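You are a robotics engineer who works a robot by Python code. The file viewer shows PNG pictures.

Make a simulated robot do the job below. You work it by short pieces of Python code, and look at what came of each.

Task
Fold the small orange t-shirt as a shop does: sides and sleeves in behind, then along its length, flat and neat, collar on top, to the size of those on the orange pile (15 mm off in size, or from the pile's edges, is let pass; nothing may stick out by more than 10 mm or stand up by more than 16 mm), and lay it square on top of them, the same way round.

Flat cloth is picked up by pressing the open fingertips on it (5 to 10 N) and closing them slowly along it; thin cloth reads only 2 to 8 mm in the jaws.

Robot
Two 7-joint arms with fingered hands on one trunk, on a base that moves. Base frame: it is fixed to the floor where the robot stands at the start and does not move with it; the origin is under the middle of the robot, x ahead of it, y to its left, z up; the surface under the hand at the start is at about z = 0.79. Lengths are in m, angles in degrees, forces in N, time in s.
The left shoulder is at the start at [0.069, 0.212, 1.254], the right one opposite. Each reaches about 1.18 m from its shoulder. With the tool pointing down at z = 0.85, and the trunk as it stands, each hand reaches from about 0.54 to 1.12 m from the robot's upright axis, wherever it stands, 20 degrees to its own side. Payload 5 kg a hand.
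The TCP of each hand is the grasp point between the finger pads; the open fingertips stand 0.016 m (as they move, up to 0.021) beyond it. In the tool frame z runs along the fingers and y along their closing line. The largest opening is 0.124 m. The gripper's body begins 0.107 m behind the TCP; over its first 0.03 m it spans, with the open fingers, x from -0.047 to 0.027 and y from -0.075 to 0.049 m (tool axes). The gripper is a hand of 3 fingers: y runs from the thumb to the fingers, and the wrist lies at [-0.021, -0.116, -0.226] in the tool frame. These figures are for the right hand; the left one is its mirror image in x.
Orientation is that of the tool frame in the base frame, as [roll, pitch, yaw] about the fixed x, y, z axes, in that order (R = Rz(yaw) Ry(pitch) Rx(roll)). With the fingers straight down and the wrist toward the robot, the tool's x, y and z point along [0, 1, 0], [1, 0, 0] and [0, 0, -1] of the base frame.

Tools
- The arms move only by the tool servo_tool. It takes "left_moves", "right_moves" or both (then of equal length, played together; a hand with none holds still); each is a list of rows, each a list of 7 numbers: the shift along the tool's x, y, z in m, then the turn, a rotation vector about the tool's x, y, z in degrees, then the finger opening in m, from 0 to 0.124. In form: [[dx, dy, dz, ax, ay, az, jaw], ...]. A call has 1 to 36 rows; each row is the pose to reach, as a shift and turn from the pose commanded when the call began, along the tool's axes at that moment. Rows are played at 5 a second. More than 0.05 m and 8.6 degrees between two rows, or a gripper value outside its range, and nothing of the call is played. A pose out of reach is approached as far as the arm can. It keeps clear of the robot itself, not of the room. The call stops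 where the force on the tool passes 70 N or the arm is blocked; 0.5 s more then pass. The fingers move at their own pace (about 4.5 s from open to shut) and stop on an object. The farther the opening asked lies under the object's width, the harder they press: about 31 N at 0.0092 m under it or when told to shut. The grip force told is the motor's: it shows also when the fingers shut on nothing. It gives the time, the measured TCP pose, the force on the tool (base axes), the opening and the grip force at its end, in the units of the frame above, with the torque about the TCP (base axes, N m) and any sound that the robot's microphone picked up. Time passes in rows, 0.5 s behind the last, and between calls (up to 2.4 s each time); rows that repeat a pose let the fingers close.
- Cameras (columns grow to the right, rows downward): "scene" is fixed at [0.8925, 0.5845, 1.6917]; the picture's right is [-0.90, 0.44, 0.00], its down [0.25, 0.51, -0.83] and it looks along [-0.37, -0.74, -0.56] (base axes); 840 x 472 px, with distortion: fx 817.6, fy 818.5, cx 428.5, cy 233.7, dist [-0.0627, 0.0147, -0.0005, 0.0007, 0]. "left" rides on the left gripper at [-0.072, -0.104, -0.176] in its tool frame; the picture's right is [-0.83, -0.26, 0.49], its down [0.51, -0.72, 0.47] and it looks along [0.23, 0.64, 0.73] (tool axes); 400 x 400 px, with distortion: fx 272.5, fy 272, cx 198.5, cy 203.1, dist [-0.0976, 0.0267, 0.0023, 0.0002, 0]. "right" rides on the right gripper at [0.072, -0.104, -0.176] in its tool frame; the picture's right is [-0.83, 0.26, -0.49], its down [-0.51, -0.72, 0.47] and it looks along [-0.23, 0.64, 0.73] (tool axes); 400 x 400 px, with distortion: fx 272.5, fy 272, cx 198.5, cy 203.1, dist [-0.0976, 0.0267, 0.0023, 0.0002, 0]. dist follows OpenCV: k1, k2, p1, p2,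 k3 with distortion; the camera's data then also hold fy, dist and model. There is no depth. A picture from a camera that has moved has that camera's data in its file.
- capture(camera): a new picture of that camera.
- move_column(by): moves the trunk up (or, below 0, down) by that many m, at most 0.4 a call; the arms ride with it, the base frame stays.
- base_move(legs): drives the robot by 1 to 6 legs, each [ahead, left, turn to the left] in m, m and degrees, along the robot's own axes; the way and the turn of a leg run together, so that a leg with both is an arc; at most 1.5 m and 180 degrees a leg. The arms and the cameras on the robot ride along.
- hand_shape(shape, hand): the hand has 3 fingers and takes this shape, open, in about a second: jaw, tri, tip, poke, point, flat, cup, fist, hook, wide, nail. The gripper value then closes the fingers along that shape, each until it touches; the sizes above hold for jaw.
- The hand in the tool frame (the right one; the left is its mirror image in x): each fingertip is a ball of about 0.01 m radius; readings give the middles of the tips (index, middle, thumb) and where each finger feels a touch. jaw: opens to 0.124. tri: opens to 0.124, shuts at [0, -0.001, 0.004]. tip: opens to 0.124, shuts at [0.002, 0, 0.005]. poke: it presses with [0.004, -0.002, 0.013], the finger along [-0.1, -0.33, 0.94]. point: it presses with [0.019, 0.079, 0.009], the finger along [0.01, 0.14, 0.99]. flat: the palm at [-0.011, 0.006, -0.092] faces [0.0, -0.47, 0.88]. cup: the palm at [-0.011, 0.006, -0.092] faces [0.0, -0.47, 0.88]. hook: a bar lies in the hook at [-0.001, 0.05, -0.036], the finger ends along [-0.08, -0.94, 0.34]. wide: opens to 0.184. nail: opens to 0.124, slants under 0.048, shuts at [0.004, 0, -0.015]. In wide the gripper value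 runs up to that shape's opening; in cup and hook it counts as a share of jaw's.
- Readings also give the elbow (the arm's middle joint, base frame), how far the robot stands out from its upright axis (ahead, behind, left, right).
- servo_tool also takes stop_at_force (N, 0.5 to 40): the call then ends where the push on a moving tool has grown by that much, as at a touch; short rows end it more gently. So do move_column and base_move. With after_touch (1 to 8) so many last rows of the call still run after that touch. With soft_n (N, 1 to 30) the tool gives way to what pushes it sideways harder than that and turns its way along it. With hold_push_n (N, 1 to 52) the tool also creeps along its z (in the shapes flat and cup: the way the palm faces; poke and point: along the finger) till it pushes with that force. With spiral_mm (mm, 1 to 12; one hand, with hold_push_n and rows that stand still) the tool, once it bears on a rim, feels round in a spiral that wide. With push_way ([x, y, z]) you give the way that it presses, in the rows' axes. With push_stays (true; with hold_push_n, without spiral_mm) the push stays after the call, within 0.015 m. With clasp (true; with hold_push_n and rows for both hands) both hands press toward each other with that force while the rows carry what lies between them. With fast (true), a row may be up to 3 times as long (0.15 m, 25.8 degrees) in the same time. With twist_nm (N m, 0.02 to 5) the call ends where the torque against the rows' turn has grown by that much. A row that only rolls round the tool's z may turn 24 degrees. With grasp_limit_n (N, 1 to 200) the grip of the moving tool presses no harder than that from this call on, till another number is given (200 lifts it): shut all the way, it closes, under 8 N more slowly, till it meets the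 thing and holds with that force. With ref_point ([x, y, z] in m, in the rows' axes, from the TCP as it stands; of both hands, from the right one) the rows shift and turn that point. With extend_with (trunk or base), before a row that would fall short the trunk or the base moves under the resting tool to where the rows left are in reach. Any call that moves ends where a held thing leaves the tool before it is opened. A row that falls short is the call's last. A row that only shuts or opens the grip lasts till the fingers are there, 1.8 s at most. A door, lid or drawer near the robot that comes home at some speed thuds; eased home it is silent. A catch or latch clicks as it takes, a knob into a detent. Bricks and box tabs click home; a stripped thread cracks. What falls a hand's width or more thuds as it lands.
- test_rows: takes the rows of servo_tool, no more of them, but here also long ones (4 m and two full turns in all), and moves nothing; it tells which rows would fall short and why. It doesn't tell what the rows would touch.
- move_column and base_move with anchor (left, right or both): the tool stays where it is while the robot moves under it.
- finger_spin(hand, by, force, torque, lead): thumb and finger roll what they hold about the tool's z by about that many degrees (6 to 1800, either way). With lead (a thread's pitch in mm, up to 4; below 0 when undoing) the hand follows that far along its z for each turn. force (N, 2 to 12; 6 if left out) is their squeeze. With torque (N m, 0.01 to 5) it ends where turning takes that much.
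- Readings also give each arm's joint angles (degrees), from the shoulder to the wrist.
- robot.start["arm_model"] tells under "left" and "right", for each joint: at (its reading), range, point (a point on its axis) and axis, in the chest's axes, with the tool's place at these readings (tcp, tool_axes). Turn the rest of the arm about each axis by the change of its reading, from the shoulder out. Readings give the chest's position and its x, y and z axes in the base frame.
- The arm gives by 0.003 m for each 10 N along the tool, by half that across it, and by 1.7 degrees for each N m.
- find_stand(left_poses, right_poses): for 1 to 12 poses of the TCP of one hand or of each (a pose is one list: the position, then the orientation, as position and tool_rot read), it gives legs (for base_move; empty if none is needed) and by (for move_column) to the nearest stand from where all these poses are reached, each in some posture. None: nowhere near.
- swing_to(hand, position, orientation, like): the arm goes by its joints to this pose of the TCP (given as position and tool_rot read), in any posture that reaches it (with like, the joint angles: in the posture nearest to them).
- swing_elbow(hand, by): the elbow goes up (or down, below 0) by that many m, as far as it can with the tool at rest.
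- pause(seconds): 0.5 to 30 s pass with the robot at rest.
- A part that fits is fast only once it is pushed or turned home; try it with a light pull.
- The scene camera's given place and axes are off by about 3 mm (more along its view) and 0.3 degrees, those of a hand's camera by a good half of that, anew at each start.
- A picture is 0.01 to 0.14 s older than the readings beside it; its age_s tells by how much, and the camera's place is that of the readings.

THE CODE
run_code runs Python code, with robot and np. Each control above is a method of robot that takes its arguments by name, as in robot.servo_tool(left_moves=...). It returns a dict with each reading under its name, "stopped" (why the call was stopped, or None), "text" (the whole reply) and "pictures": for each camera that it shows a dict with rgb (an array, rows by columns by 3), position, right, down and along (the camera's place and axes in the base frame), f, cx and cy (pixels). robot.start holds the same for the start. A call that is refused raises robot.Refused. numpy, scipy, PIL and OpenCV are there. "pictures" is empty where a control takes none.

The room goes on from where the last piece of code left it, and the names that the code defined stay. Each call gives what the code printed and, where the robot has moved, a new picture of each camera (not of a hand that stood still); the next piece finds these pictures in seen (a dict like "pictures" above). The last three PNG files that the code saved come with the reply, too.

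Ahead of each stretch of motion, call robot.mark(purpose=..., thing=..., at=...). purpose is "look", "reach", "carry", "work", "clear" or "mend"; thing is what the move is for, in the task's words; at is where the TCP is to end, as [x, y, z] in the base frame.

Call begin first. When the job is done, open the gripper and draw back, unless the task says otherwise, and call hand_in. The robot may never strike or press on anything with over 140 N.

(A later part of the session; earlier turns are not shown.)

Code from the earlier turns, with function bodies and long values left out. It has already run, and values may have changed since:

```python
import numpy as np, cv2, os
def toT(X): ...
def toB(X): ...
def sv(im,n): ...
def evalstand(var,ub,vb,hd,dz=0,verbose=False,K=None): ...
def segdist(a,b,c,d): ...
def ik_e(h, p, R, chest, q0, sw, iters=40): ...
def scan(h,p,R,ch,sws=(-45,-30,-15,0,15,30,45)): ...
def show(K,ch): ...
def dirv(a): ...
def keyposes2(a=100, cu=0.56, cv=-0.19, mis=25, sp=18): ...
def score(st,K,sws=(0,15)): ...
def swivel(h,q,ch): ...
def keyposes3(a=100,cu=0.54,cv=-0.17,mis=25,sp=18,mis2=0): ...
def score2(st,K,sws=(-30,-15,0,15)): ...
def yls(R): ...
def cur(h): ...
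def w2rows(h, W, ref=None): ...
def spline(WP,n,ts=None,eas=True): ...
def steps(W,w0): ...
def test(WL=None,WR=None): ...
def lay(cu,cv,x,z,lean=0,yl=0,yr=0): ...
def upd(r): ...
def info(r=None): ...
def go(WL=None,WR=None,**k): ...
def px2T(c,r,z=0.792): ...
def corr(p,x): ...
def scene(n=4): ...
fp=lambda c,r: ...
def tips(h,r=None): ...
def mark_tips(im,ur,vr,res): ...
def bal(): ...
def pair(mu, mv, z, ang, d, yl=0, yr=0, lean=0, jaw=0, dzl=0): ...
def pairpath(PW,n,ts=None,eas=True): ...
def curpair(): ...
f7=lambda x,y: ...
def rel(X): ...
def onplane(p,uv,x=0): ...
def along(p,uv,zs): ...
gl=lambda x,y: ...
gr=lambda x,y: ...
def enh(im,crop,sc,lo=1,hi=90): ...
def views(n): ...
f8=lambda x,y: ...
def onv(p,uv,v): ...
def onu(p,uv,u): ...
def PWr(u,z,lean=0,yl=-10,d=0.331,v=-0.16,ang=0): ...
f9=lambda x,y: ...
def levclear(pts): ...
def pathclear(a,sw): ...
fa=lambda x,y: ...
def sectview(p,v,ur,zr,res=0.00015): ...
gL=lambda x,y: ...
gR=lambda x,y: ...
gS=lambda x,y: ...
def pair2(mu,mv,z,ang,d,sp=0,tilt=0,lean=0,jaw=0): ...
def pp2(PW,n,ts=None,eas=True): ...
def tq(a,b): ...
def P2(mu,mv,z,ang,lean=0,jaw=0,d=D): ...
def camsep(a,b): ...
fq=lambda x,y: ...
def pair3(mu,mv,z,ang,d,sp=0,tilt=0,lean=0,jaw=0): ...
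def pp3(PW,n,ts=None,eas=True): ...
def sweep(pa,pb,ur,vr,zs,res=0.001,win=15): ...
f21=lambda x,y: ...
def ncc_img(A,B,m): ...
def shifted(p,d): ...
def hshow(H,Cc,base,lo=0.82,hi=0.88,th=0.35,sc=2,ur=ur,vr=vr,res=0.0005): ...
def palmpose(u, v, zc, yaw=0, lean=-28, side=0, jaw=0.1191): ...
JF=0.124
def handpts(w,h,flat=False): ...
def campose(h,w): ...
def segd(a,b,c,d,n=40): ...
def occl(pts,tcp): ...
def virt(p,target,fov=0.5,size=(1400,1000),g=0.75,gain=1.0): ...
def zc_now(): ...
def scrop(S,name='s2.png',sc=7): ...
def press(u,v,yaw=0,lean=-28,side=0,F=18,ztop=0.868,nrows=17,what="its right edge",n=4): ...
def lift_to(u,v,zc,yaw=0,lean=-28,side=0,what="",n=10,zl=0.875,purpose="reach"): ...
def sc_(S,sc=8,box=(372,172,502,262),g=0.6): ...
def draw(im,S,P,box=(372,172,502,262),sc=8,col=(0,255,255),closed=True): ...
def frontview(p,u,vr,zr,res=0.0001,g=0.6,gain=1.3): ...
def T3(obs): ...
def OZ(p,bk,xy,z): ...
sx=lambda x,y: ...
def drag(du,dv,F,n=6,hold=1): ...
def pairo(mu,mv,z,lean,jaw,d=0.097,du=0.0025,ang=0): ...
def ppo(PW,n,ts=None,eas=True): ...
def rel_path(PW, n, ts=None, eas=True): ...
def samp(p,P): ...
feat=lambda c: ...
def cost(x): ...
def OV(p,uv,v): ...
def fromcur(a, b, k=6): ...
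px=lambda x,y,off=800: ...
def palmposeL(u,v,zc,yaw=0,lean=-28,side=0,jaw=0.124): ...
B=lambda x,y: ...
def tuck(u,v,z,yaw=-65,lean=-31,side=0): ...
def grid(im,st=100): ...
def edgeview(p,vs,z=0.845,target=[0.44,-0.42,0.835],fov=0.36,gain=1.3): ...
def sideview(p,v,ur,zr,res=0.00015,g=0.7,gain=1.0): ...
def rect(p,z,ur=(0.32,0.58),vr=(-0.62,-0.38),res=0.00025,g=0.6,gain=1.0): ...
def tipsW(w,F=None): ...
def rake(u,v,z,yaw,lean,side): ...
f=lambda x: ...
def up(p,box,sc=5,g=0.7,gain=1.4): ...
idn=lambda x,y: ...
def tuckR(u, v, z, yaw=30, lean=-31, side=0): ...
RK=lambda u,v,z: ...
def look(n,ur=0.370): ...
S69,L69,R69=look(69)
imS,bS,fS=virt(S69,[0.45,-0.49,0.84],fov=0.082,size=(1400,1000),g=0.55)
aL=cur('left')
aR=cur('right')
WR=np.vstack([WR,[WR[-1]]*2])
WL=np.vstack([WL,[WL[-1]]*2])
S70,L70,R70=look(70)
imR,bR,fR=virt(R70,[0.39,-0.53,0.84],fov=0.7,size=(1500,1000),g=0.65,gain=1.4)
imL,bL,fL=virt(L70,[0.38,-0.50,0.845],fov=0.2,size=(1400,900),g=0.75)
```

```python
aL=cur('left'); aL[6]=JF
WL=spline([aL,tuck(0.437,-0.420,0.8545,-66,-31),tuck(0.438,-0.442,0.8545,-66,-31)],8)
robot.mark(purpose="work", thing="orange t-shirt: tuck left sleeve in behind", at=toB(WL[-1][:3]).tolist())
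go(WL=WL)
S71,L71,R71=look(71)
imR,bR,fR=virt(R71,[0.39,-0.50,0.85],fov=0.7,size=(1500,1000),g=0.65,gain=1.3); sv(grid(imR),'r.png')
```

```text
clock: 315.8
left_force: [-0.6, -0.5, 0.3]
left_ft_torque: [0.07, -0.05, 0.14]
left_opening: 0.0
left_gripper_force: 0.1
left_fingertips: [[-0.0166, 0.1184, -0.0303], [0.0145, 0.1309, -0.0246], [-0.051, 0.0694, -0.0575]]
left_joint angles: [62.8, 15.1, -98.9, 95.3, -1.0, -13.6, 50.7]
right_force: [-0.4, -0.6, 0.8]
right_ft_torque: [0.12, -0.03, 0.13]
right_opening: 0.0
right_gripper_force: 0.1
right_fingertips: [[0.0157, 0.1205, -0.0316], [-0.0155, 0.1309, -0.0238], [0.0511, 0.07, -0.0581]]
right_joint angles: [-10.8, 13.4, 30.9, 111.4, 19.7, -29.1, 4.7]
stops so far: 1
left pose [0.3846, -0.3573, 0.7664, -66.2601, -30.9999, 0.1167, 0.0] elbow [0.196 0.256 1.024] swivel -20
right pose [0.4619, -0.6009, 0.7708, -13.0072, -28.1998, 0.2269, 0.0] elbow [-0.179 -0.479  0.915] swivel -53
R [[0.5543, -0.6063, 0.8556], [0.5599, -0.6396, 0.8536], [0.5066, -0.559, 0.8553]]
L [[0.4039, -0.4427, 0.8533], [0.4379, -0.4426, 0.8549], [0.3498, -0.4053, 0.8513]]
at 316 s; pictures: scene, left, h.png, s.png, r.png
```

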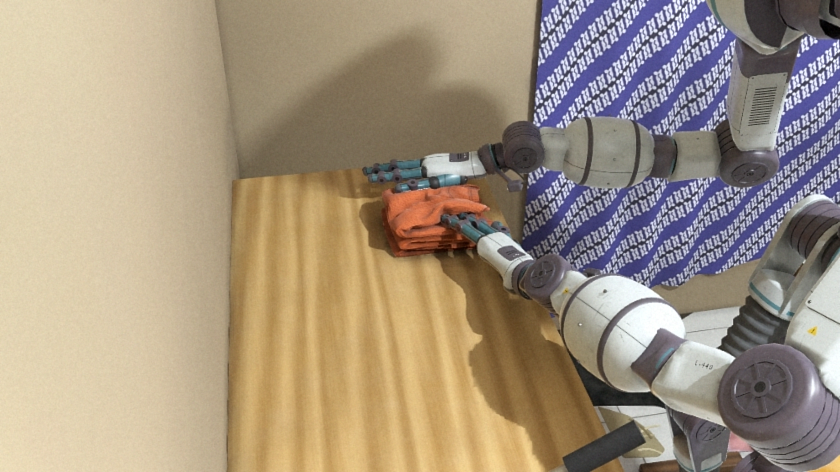

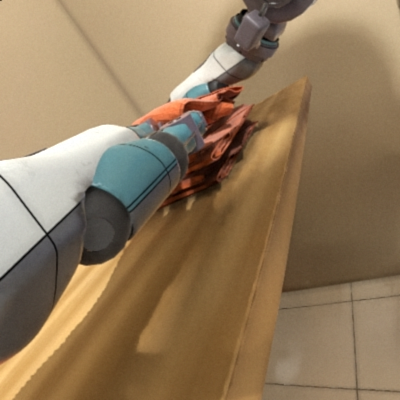

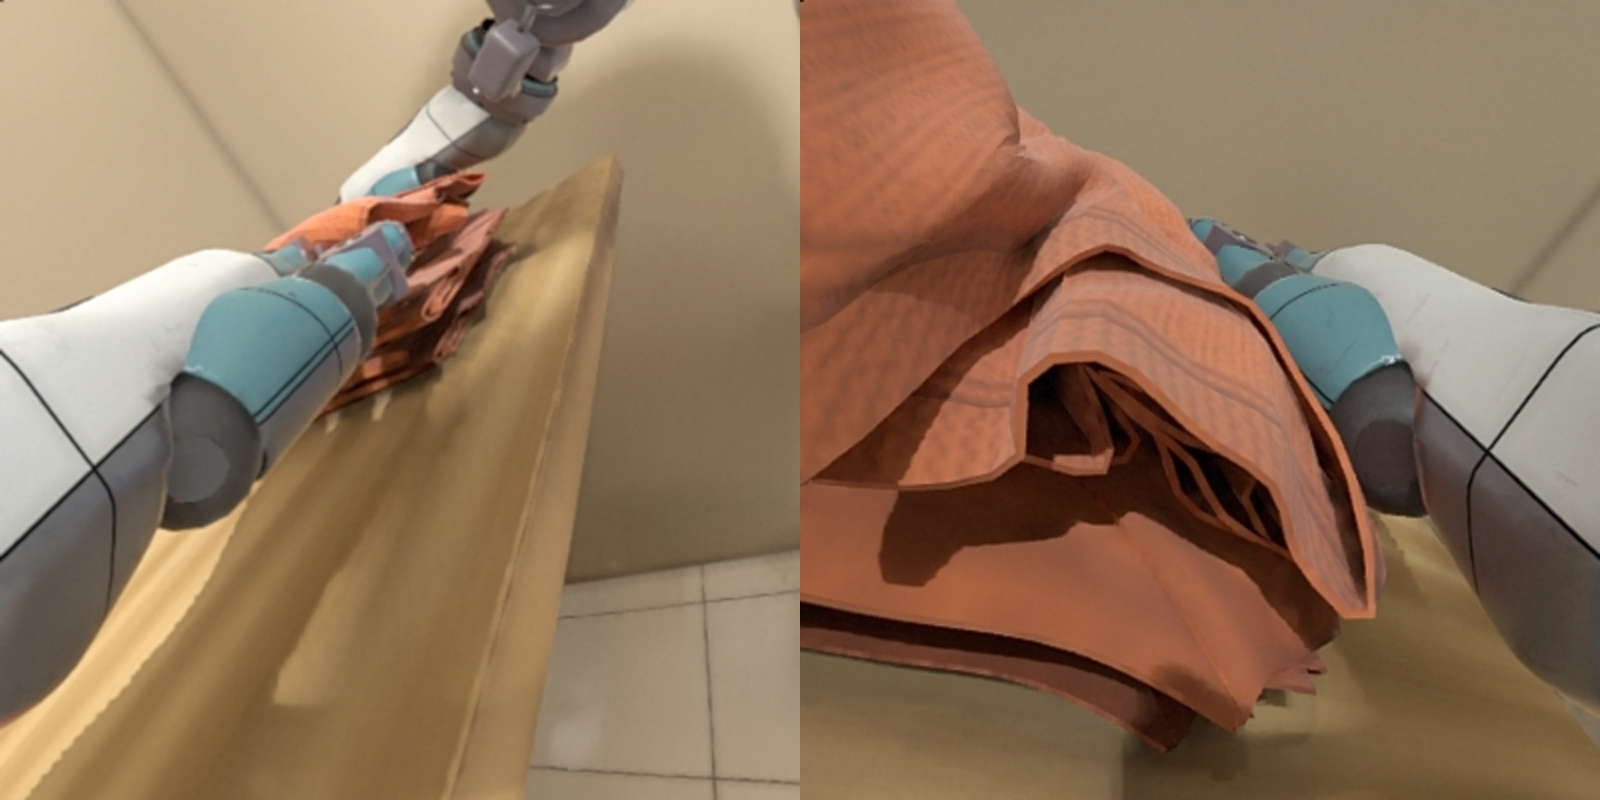

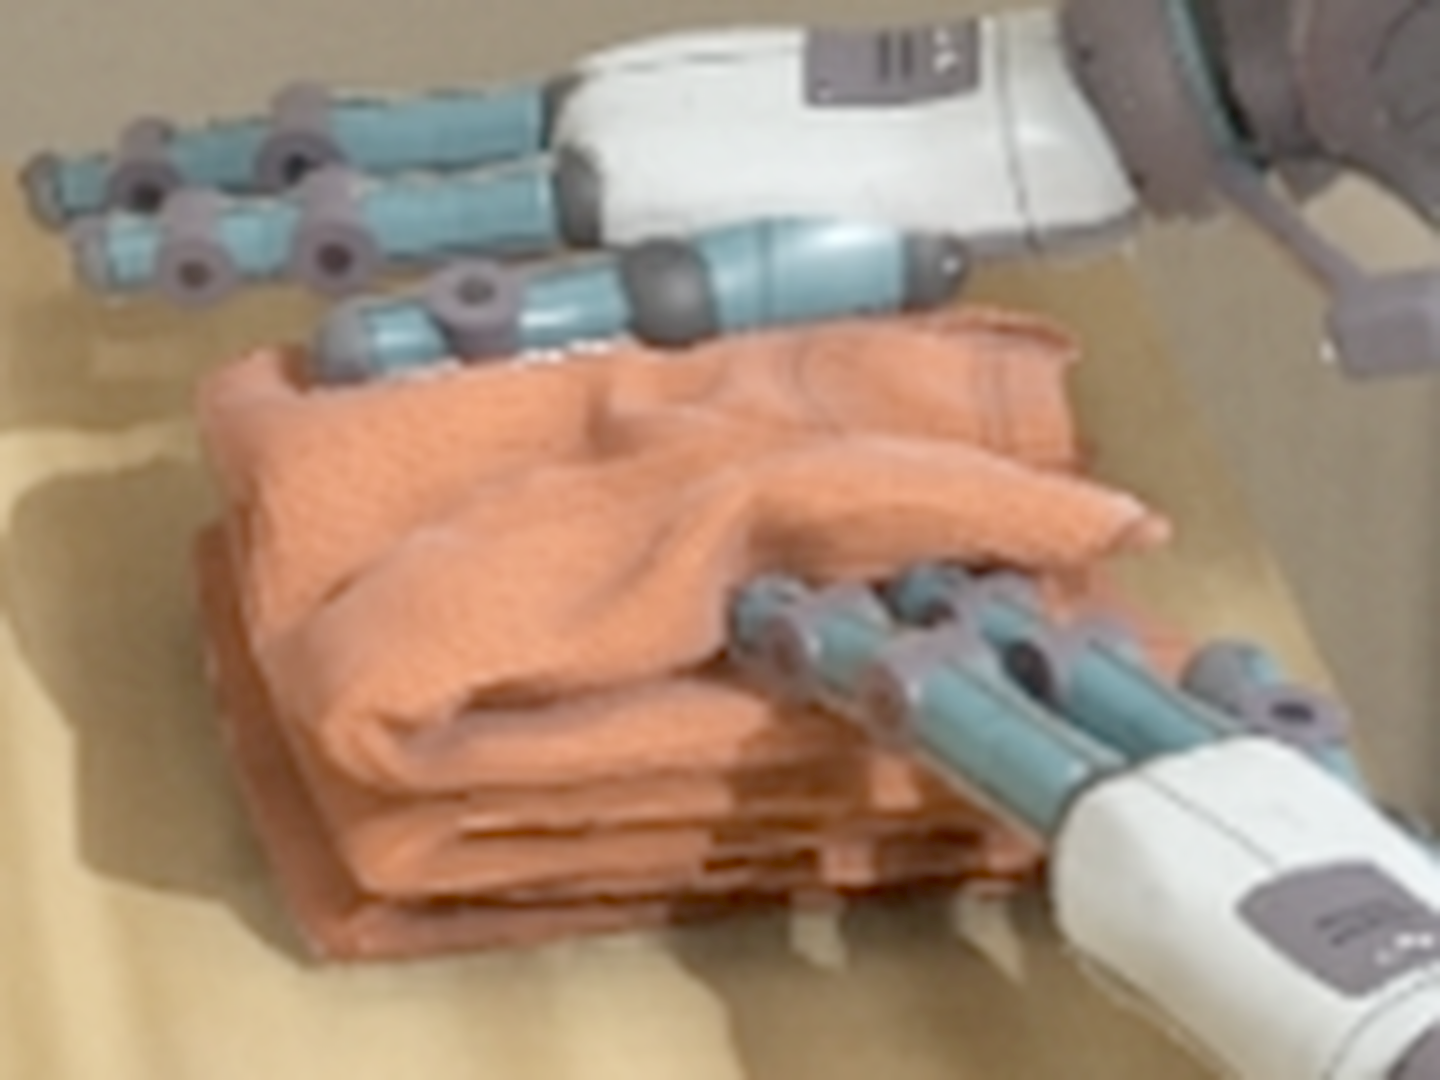

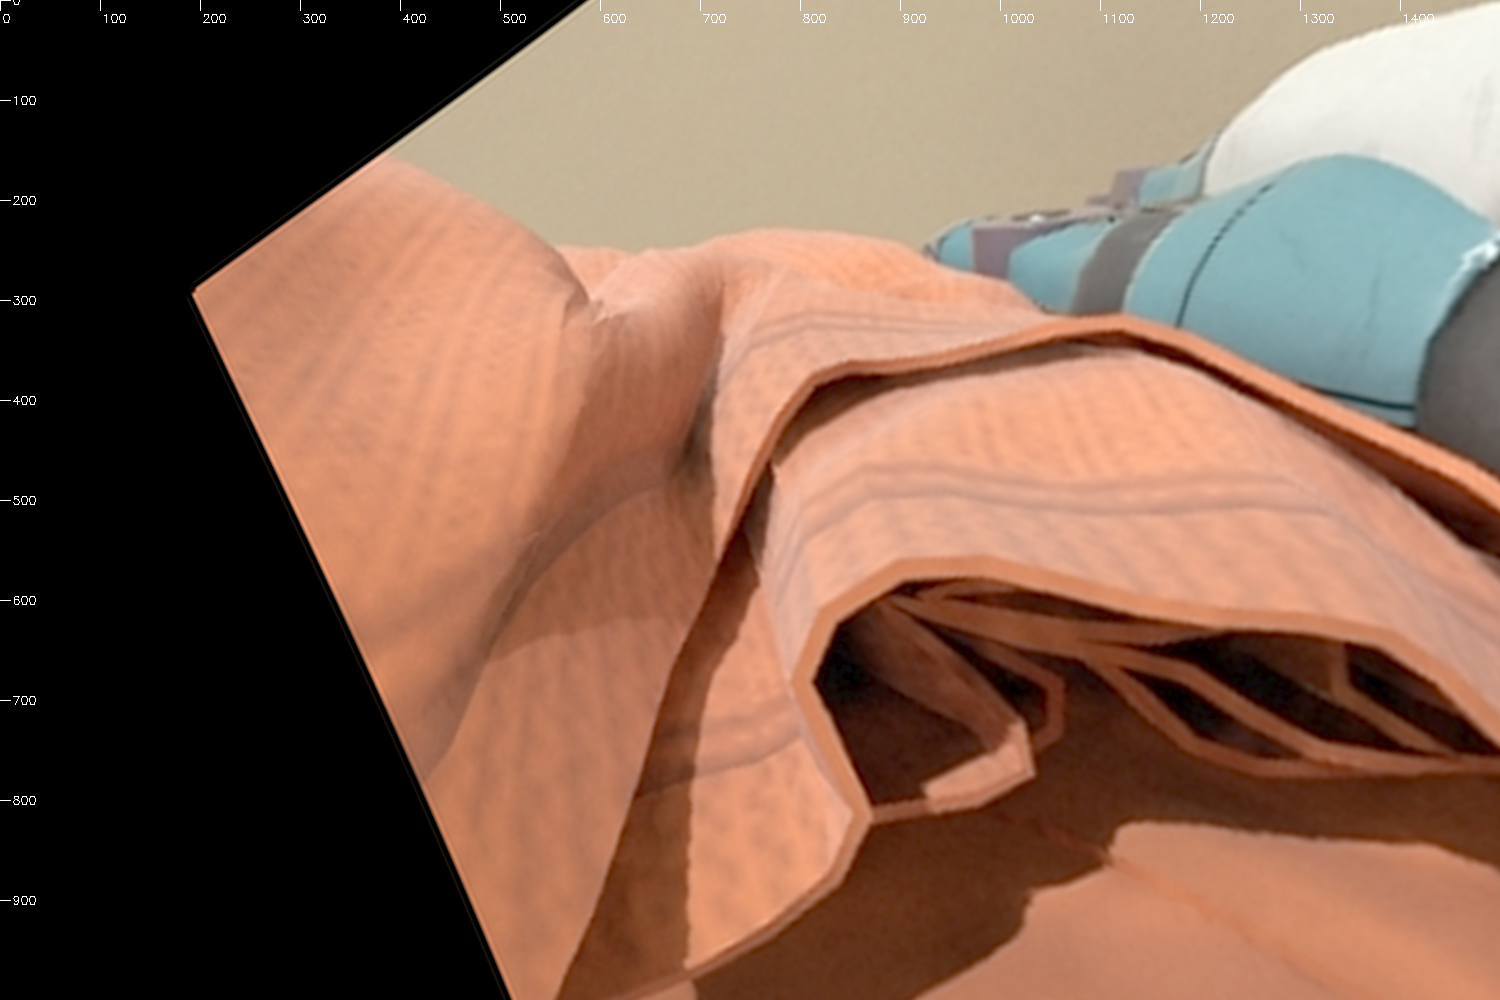

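```python
aR=cur('right'); aR[6]=JF
PP=lambda u,v,z,yaw=-12,side=-4: palmpose(u,v,z,yaw,-28,side,jaw=JF)
WR=spline([aR,PP(0.421,-0.603,0.862,-13,0),PP(0.414,-0.590,0.878,-13,-2),PP(0.404,-0.553,0.877),PP(0.400,-0.540,0.862),PP(0.398,-0.524,0.861),PP(0.397,-0.508,0.865),PP(0.396,-0.493,0.871)],20,ts=[0,1,2,3.3,4.4,5.6,6.8,8.2])
print(steps(WR,aR)); test(WR=WR); print(tipsW(WR[-1]).round(3).tolist(),handpts(WR[-1],'right',True)[0].round(3))
robot.mark(purpose="work", thing="orange t-shirt: wipe the left shoulder over into its fold", at=toB(WR[-1][:3]).tolist())
go(WR=WR)
S72,L72,R72=look(72)
imR,bR,fR=virt(R72,[0.39,-0.45,0.85],fov=0.75,size=(1500,1000),g=0.65,gain=1.3); sv(grid(imR),'r.png')
```

```text
(np.float64(0.0156), np.float64(1.0))
every row is in reach
right fingertips at the last pose, as now bent (base frame): [[0.376, -0.621, 0.885], [0.371, -0.654, 0.885], [0.342, -0.562, 0.881]]
[[0.527, -0.497, 0.882], [0.533, -0.531, 0.885], [0.48, -0.448, 0.882]] [ 0.284 -0.378  0.903]
clock: 320.4
left_force: [-0.5, -0.5, -0.2]
left_ft_torque: [0.1, -0.04, 0.12]
left_opening: 0.0
left_gripper_force: 0.1
left_fingertips: [[-0.0166, 0.1184, -0.0303], [0.0144, 0.134, -0.0268], [-0.051, 0.0694, -0.0575]]
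left_joint angles: [63.0, 15.2, -98.9, 95.5, -1.0, -13.7, 50.6]
right_force: [-0.5, -1.0, 0.0]
right_ft_torque: [0.11, -0.09, 0.16]
right_opening: 0.0
right_gripper_force: 0.1
right_fingertips: [[0.0157, 0.1205, -0.0316], [-0.0155, 0.1309, -0.0238], [0.0513, 0.0691, -0.0579]]
right_joint angles: [-15.3, 12.9, 18.6, 123.9, -10.6, -37.4, 30.0]
stops so far: 1
left pose [0.3851, -0.3568, 0.7658, -66.2601, -30.9999, 0.1167, 0.0] elbow [0.197 0.257 1.023] swivel -20
right pose [0.4349, -0.4952, 0.8013, -12.1648, -28.1325, -4.31, 0.0] elbow [-0.212 -0.475  0.925] swivel -55
R [[0.5286, -0.4969, 0.8849], [0.5334, -0.5304, 0.885], [0.4813, -0.4484, 0.8814]]
L [[0.4045, -0.4421, 0.8527], [0.4389, -0.4435, 0.8578], [0.3504, -0.4047, 0.8507]]
at 321 s; pictures: scene, right, h.png, s.png, r.png
```

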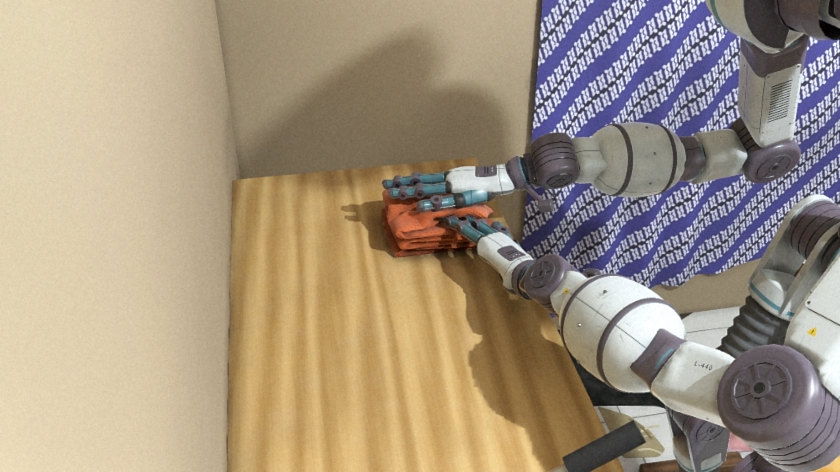

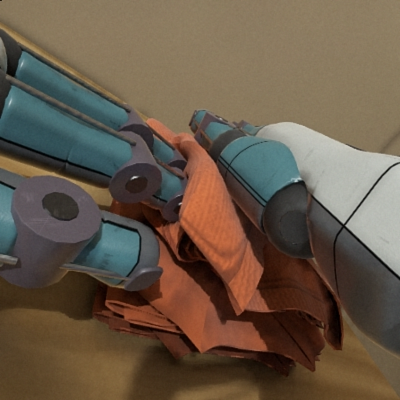

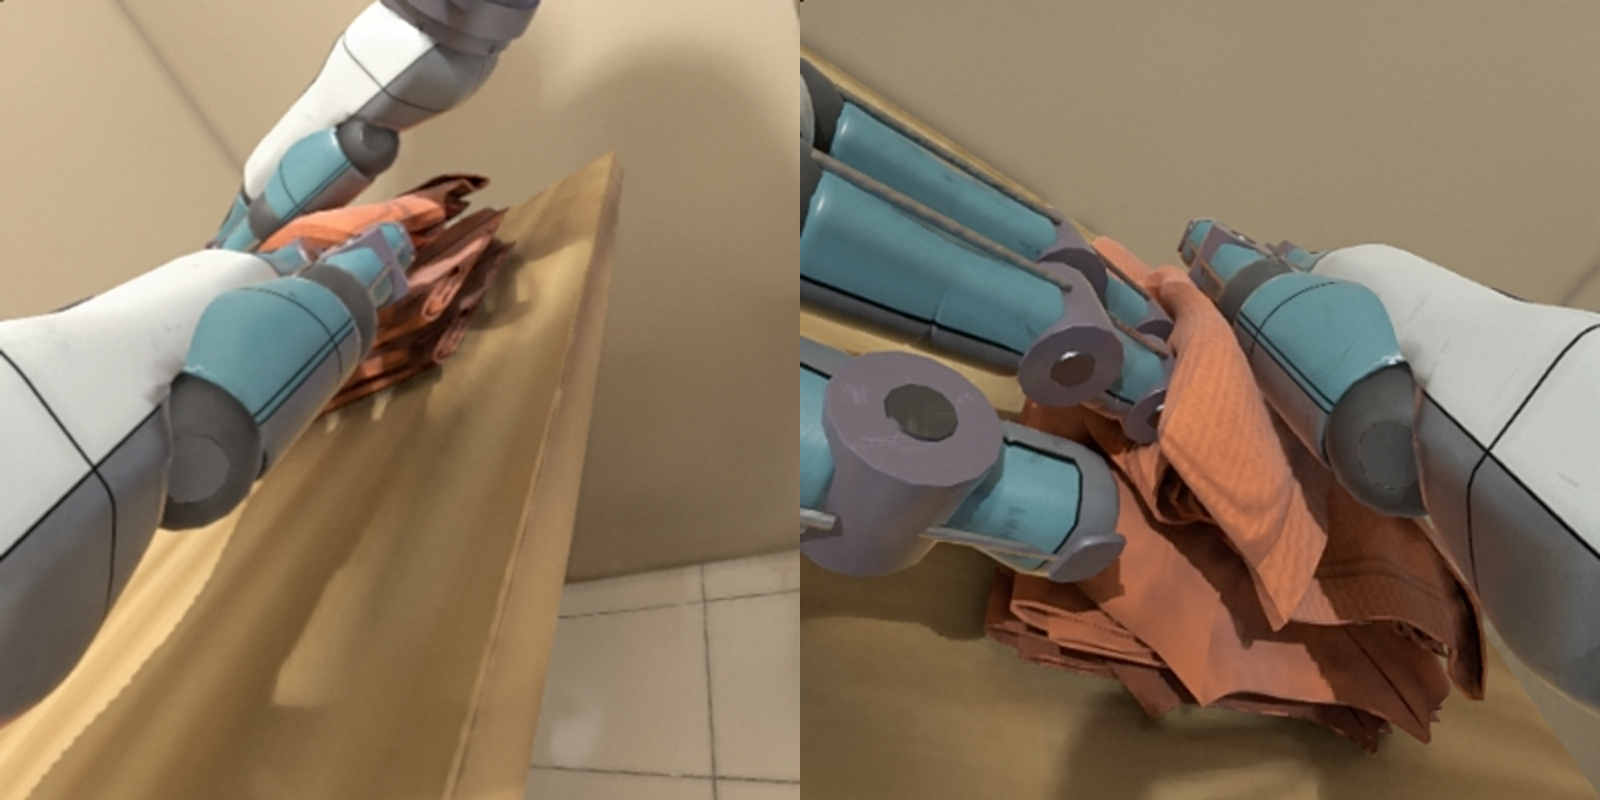

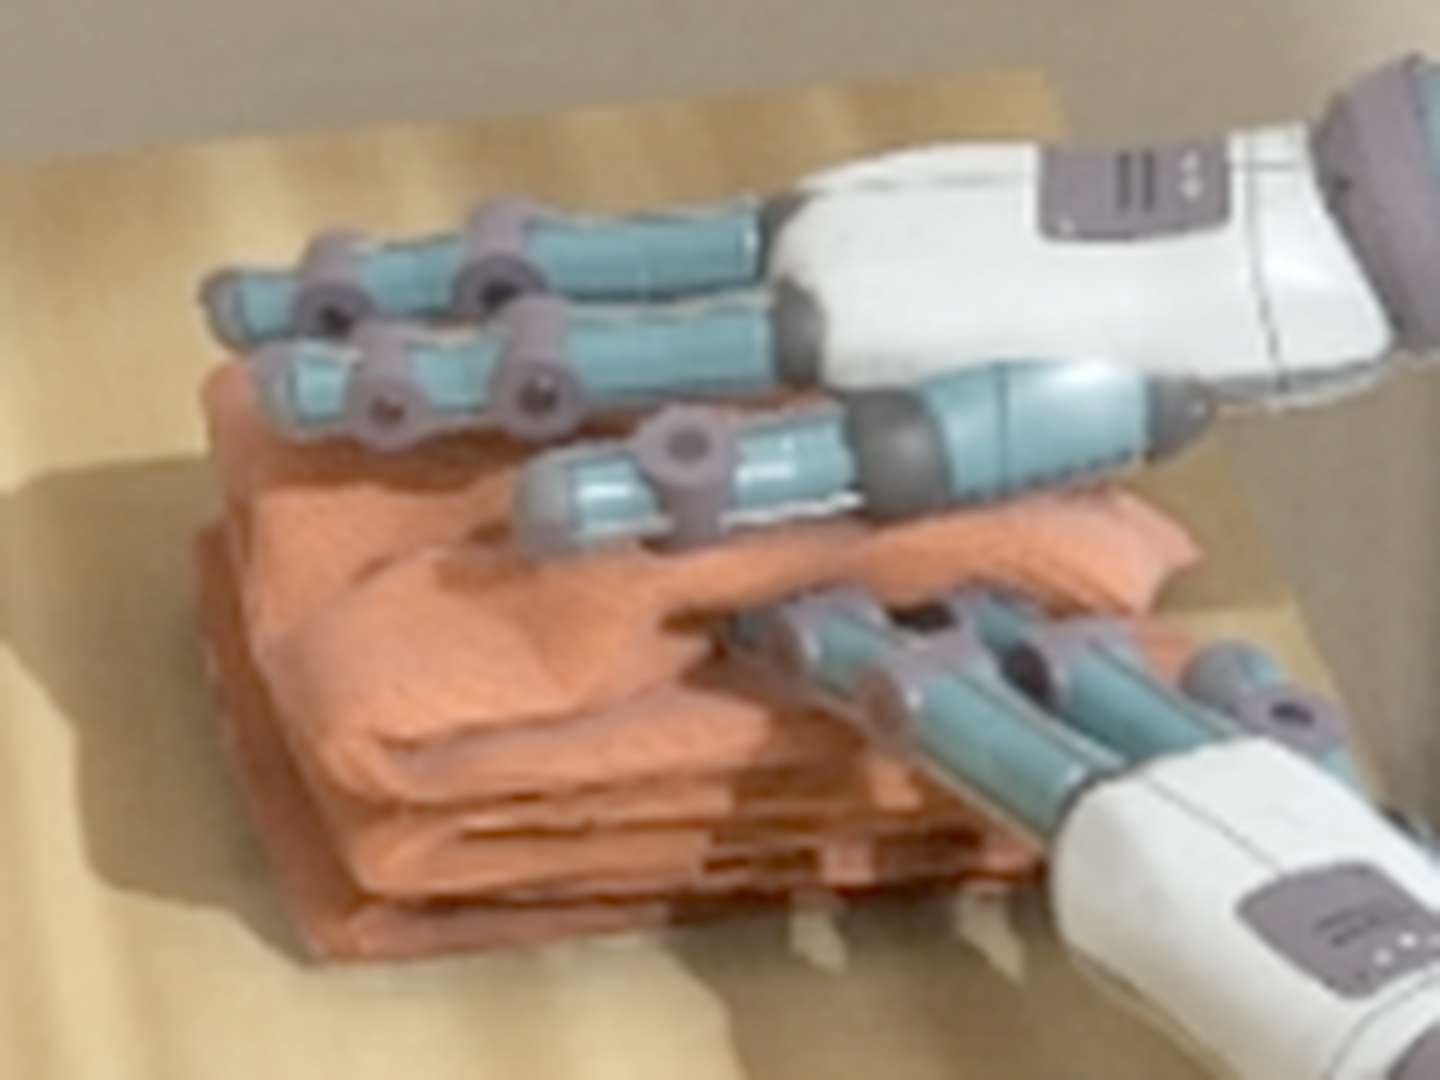

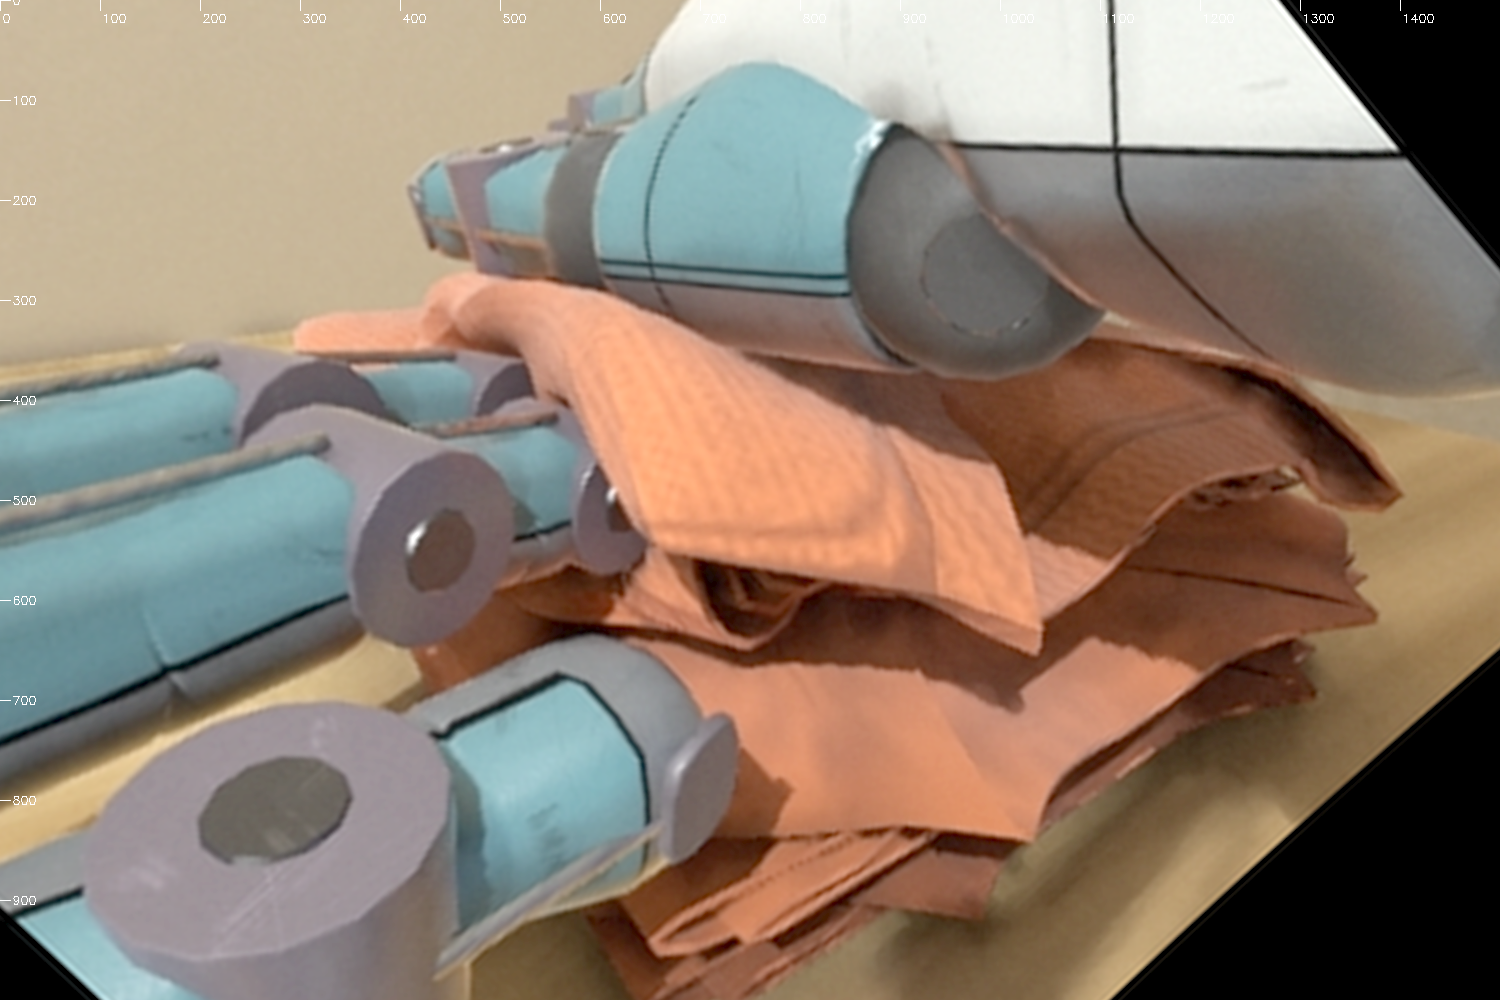

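```python
aL=cur('left'); aL[6]=JF; aR=cur('right'); aR[6]=JF
WL=spline([aL,tuck(0.438,-0.431,0.852,-66),tuck(0.436,-0.407,0.851,-66),tuck(0.433,-0.368,0.853,-66)],14,ts=[0,1,2.2,4])
WR=spline([aR,PP(0.396,-0.491,0.865,-12,-3),PP(0.396,-0.486,0.855,-12,-1.5),PP(0.396,-0.480,0.8435,-12,0)],14,ts=[0,1,2.2,4])
print(steps(WL,aL),steps(WR,aR),tq(WL,WR),camsep(WL,WR))
robot.mark(purpose="work", thing="orange t-shirt: draw the fingers out of the left fold and lay it down", at=toB(WR[-1][:3]).tolist())
go(WL=WL,WR=WR,stop_at_force=6)
S73,L73,R73=look(73); print(zc_now())
im,bR,fR=edgeview(R73,[-0.40,-0.41,-0.42,-0.43],z=0.842,fov=0.7,target=[0.40,-0.44,0.835]); sv(im,'r.png')
```

```text
(np.float64(0.0078), np.float64(0.1)) (np.float64(0.0038), np.float64(0.5)) ['every row is in reach'] 0.16545937384714207
clock: 324.5
left_force: [-0.7, -0.5, 0.0]
left_ft_torque: [0.07, -0.06, 0.11]
left_opening: 0.0
left_gripper_force: 0.1
left_fingertips: [[-0.0166, 0.1184, -0.0303], [0.0148, 0.1312, -0.0238], [-0.051, 0.0694, -0.0575]]
left_joint angles: [63.0, 23.4, -98.4, 100.4, -0.8, -10.9, 49.4]
right_force: [-0.3, -1.0, 0.5]
right_ft_torque: [0.11, -0.07, 0.15]
right_opening: 0.0
right_gripper_force: 0.0
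right_fingertips: [[0.0157, 0.1205, -0.0316], [-0.0155, 0.1309, -0.0238], [0.0516, 0.0681, -0.0587]]
right_joint angles: [-15.8, 13.2, 17.3, 120.8, -7.7, -32.2, 31.0]
stops so far: 1
left pose [0.3791, -0.2834, 0.7652, -65.7601, -30.9999, 0.1167, 0.0] elbow [0.17  0.32  1.036] swivel -16
right pose [0.4352, -0.4774, 0.7746, -11.8595, -27.9996, 0.3398, 0.0] elbow [-0.215 -0.478  0.928] swivel -54
R [[0.528, -0.4811, 0.8592], [0.5342, -0.5142, 0.857], [0.4775, -0.434, 0.8587]]
L [[0.3992, -0.3686, 0.8521], [0.4337, -0.3687, 0.8532], [0.3448, -0.3317, 0.8501]]
[ 0.39578996 -0.48088192  0.84358949]
at 325 s; pictures: scene, right, left, h.png, s.png, r.png
```

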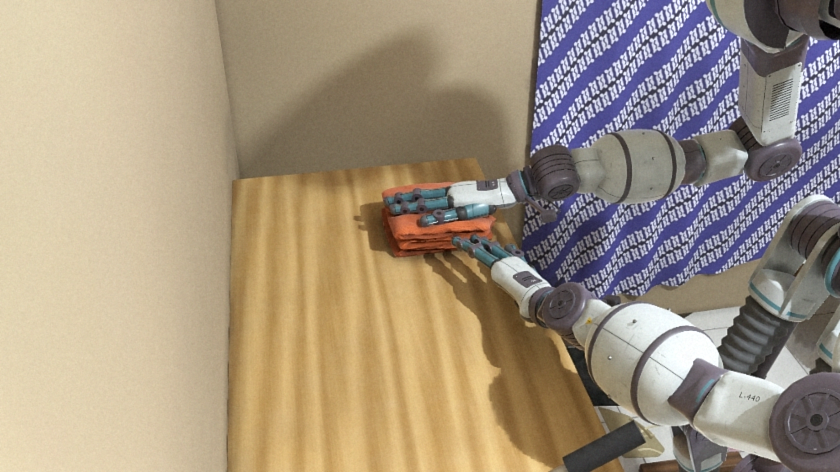

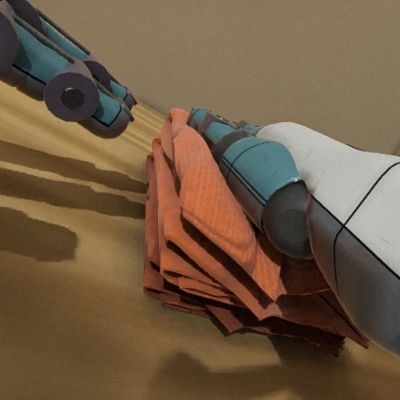

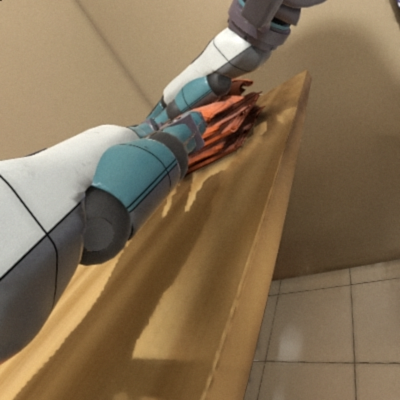

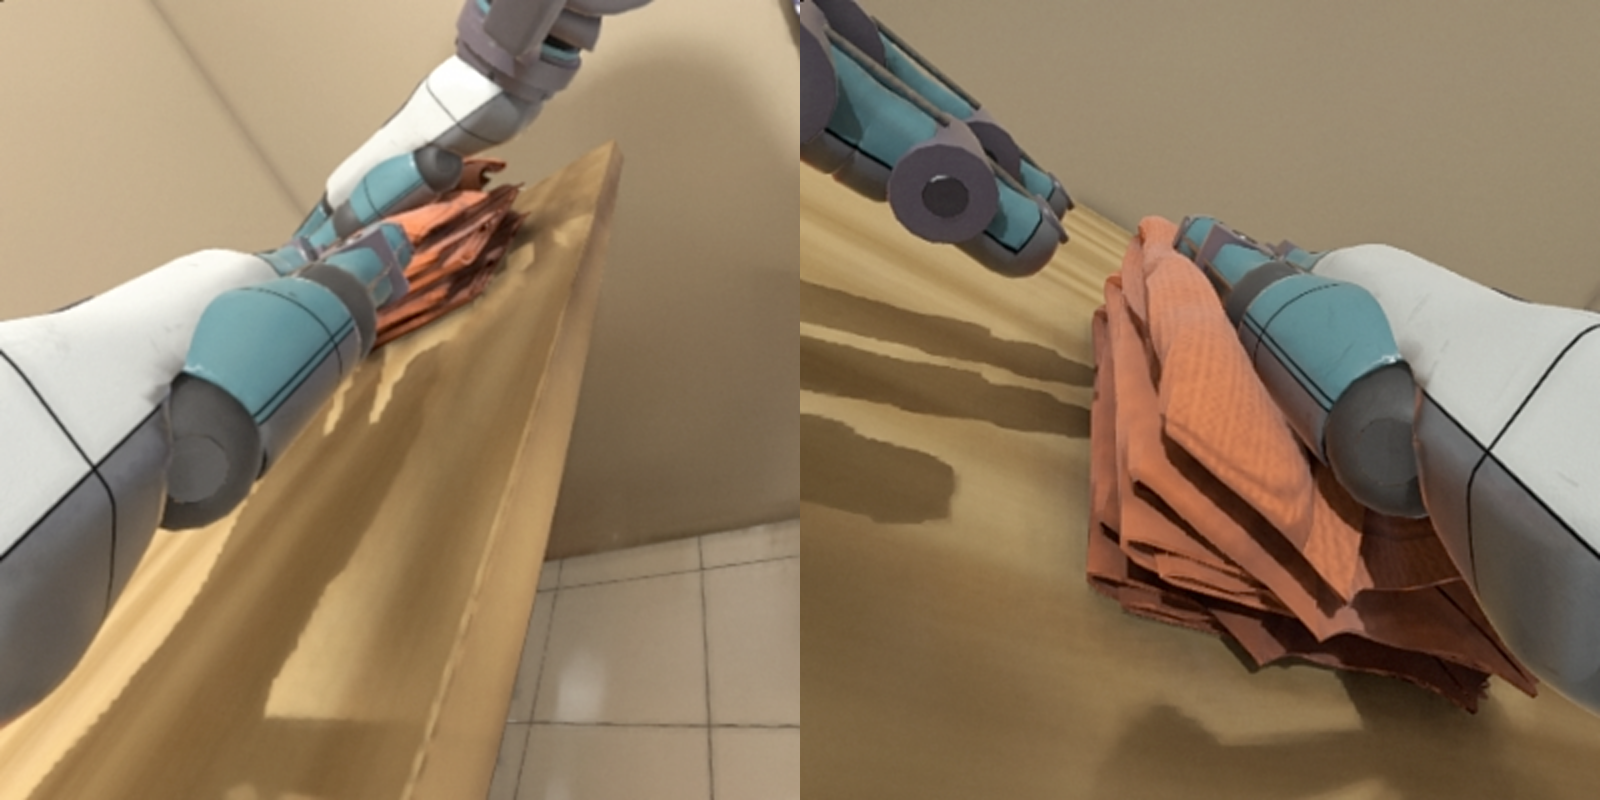

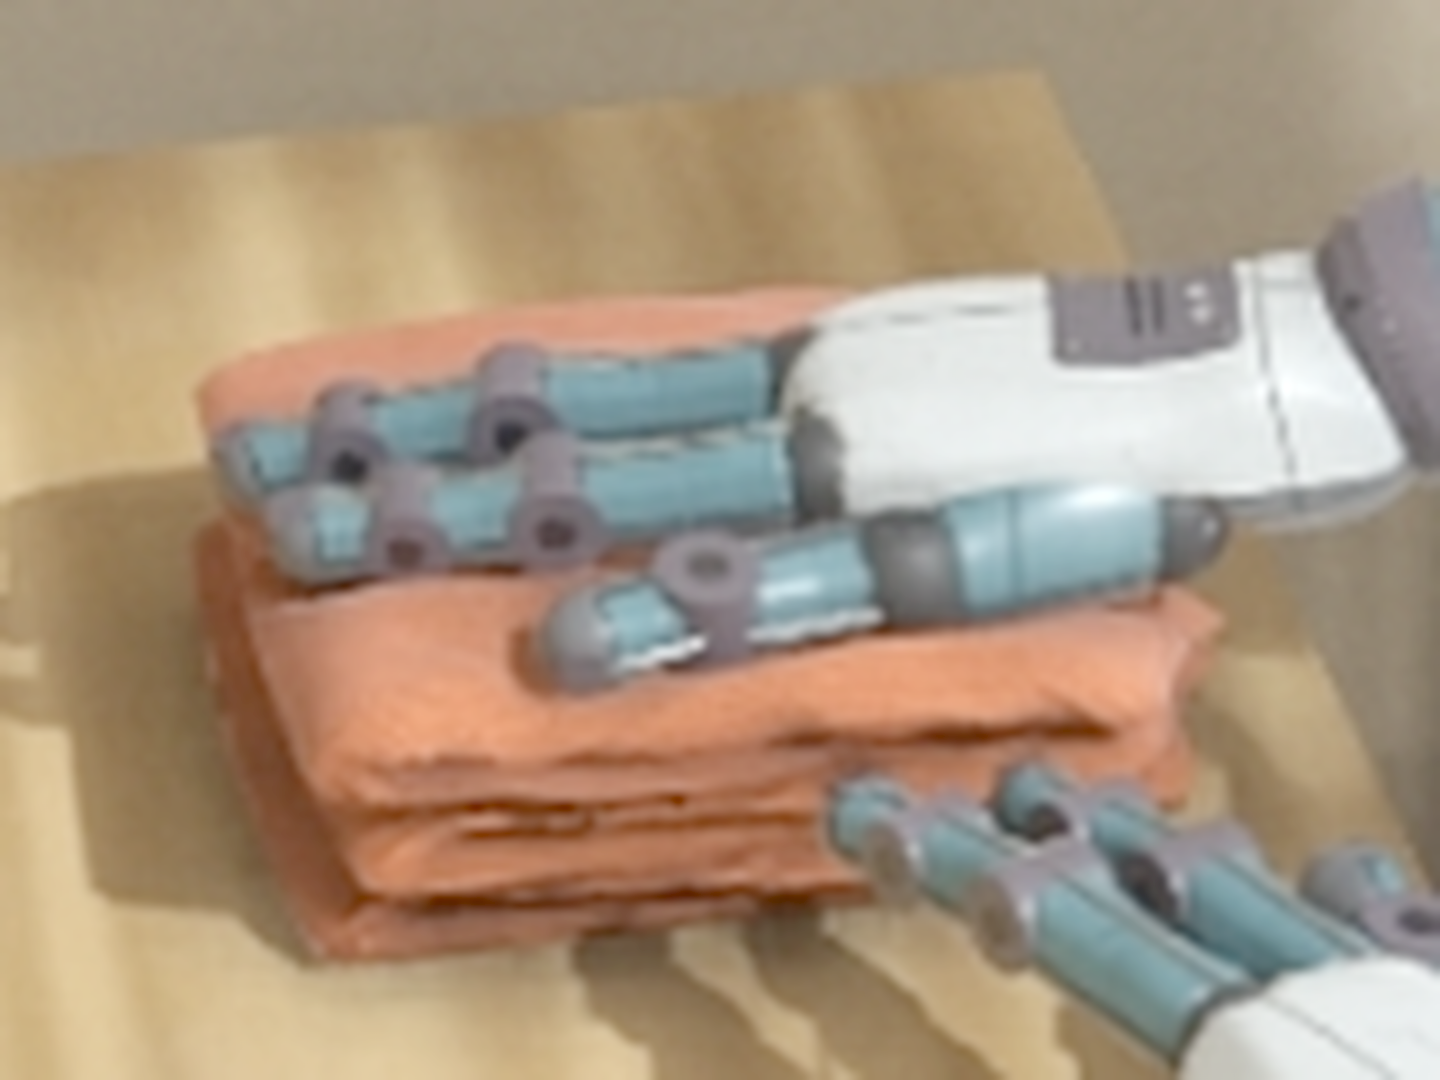

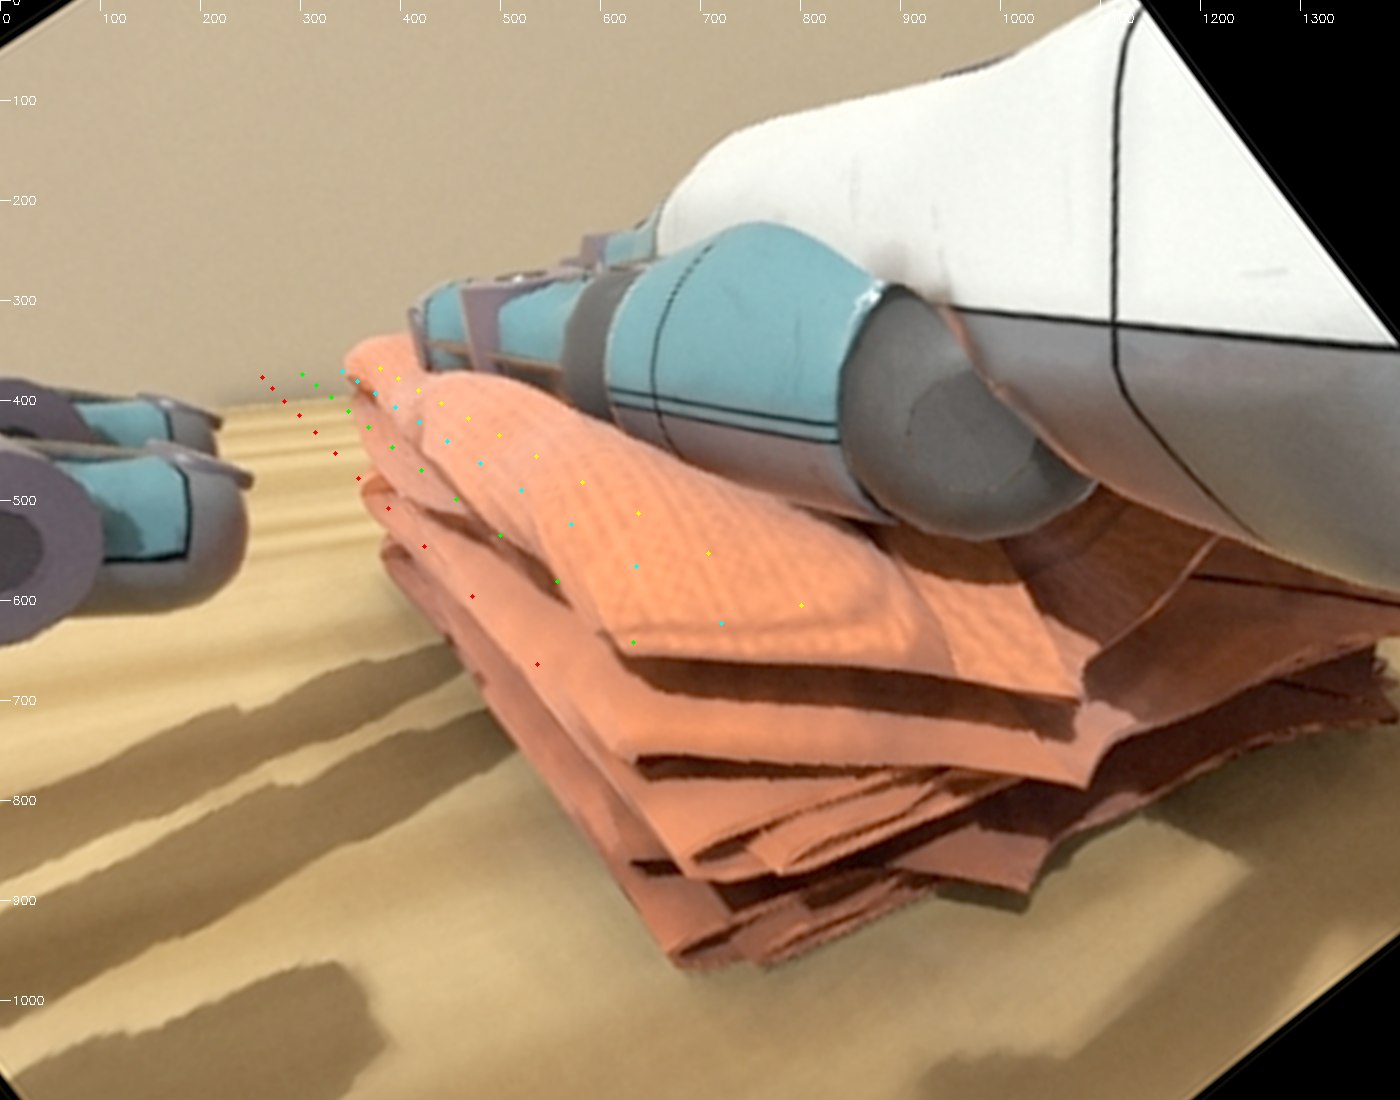

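```python
aR=cur('right'); aR[6]=JF
WR=spline([aR,PP(0.396,-0.481,0.862,-12,0),PP(0.398,-0.505,0.884,-12,0),PP(0.402,-0.60,0.886,-11,0)],11,ts=[0,1,2,4])
print(steps(WR,aR))
robot.mark(purpose="reach", thing="orange t-shirt: its collar and right side", at=toB(WR[-1][:3]).tolist())
go(WR=WR)
S74,L74,R74=look(74)
imR,bR,fR=virt(R74,[0.40,-0.52,0.845],fov=0.62,size=(1500,1000),g=0.65,gain=1.3); sv(grid(imR),'r.png')
```

```text
(np.float64(0.0193), np.float64(0.2))
clock: 327.6
left_force: [-0.6, -0.6, 0.1]
left_ft_torque: [0.09, -0.05, 0.1]
left_opening: 0.0
left_gripper_force: 0.1
left_fingertips: [[-0.0166, 0.1184, -0.0303], [0.0148, 0.1312, -0.0238], [-0.051, 0.0694, -0.0575]]
left_joint angles: [63.0, 23.5, -98.5, 100.5, -0.8, -10.8, 49.4]
right_force: [0.0, -0.9, -0.5]
right_ft_torque: [0.08, -0.05, 0.13]
right_opening: 0.0
right_gripper_force: 0.0
right_fingertips: [[0.0157, 0.1205, -0.0316], [-0.0155, 0.1309, -0.0238], [0.051, 0.0689, -0.0573]]
right_joint angles: [-21.7, 26.8, 26.3, 118.4, 7.2, -29.4, 32.0]
stops so far: 1
left pose [0.379, -0.2833, 0.7652, -65.7601, -30.9999, 0.1167, 0.0] elbow [0.17  0.32  1.036] swivel -16
right pose [0.4408, -0.5967, 0.817, -10.8468, -28.0, -0.1133, 0.0] elbow [-0.21  -0.588  0.987] swivel -33
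R [[0.5337, -0.5985, 0.9014], [0.5404, -0.6316, 0.8995], [0.4838, -0.5529, 0.8999]]
L [[0.3991, -0.3685, 0.8521], [0.4336, -0.3686, 0.8532], [0.3447, -0.3316, 0.8501]]
at 328 s; pictures: scene, right, h.png, s.png, r.png
```

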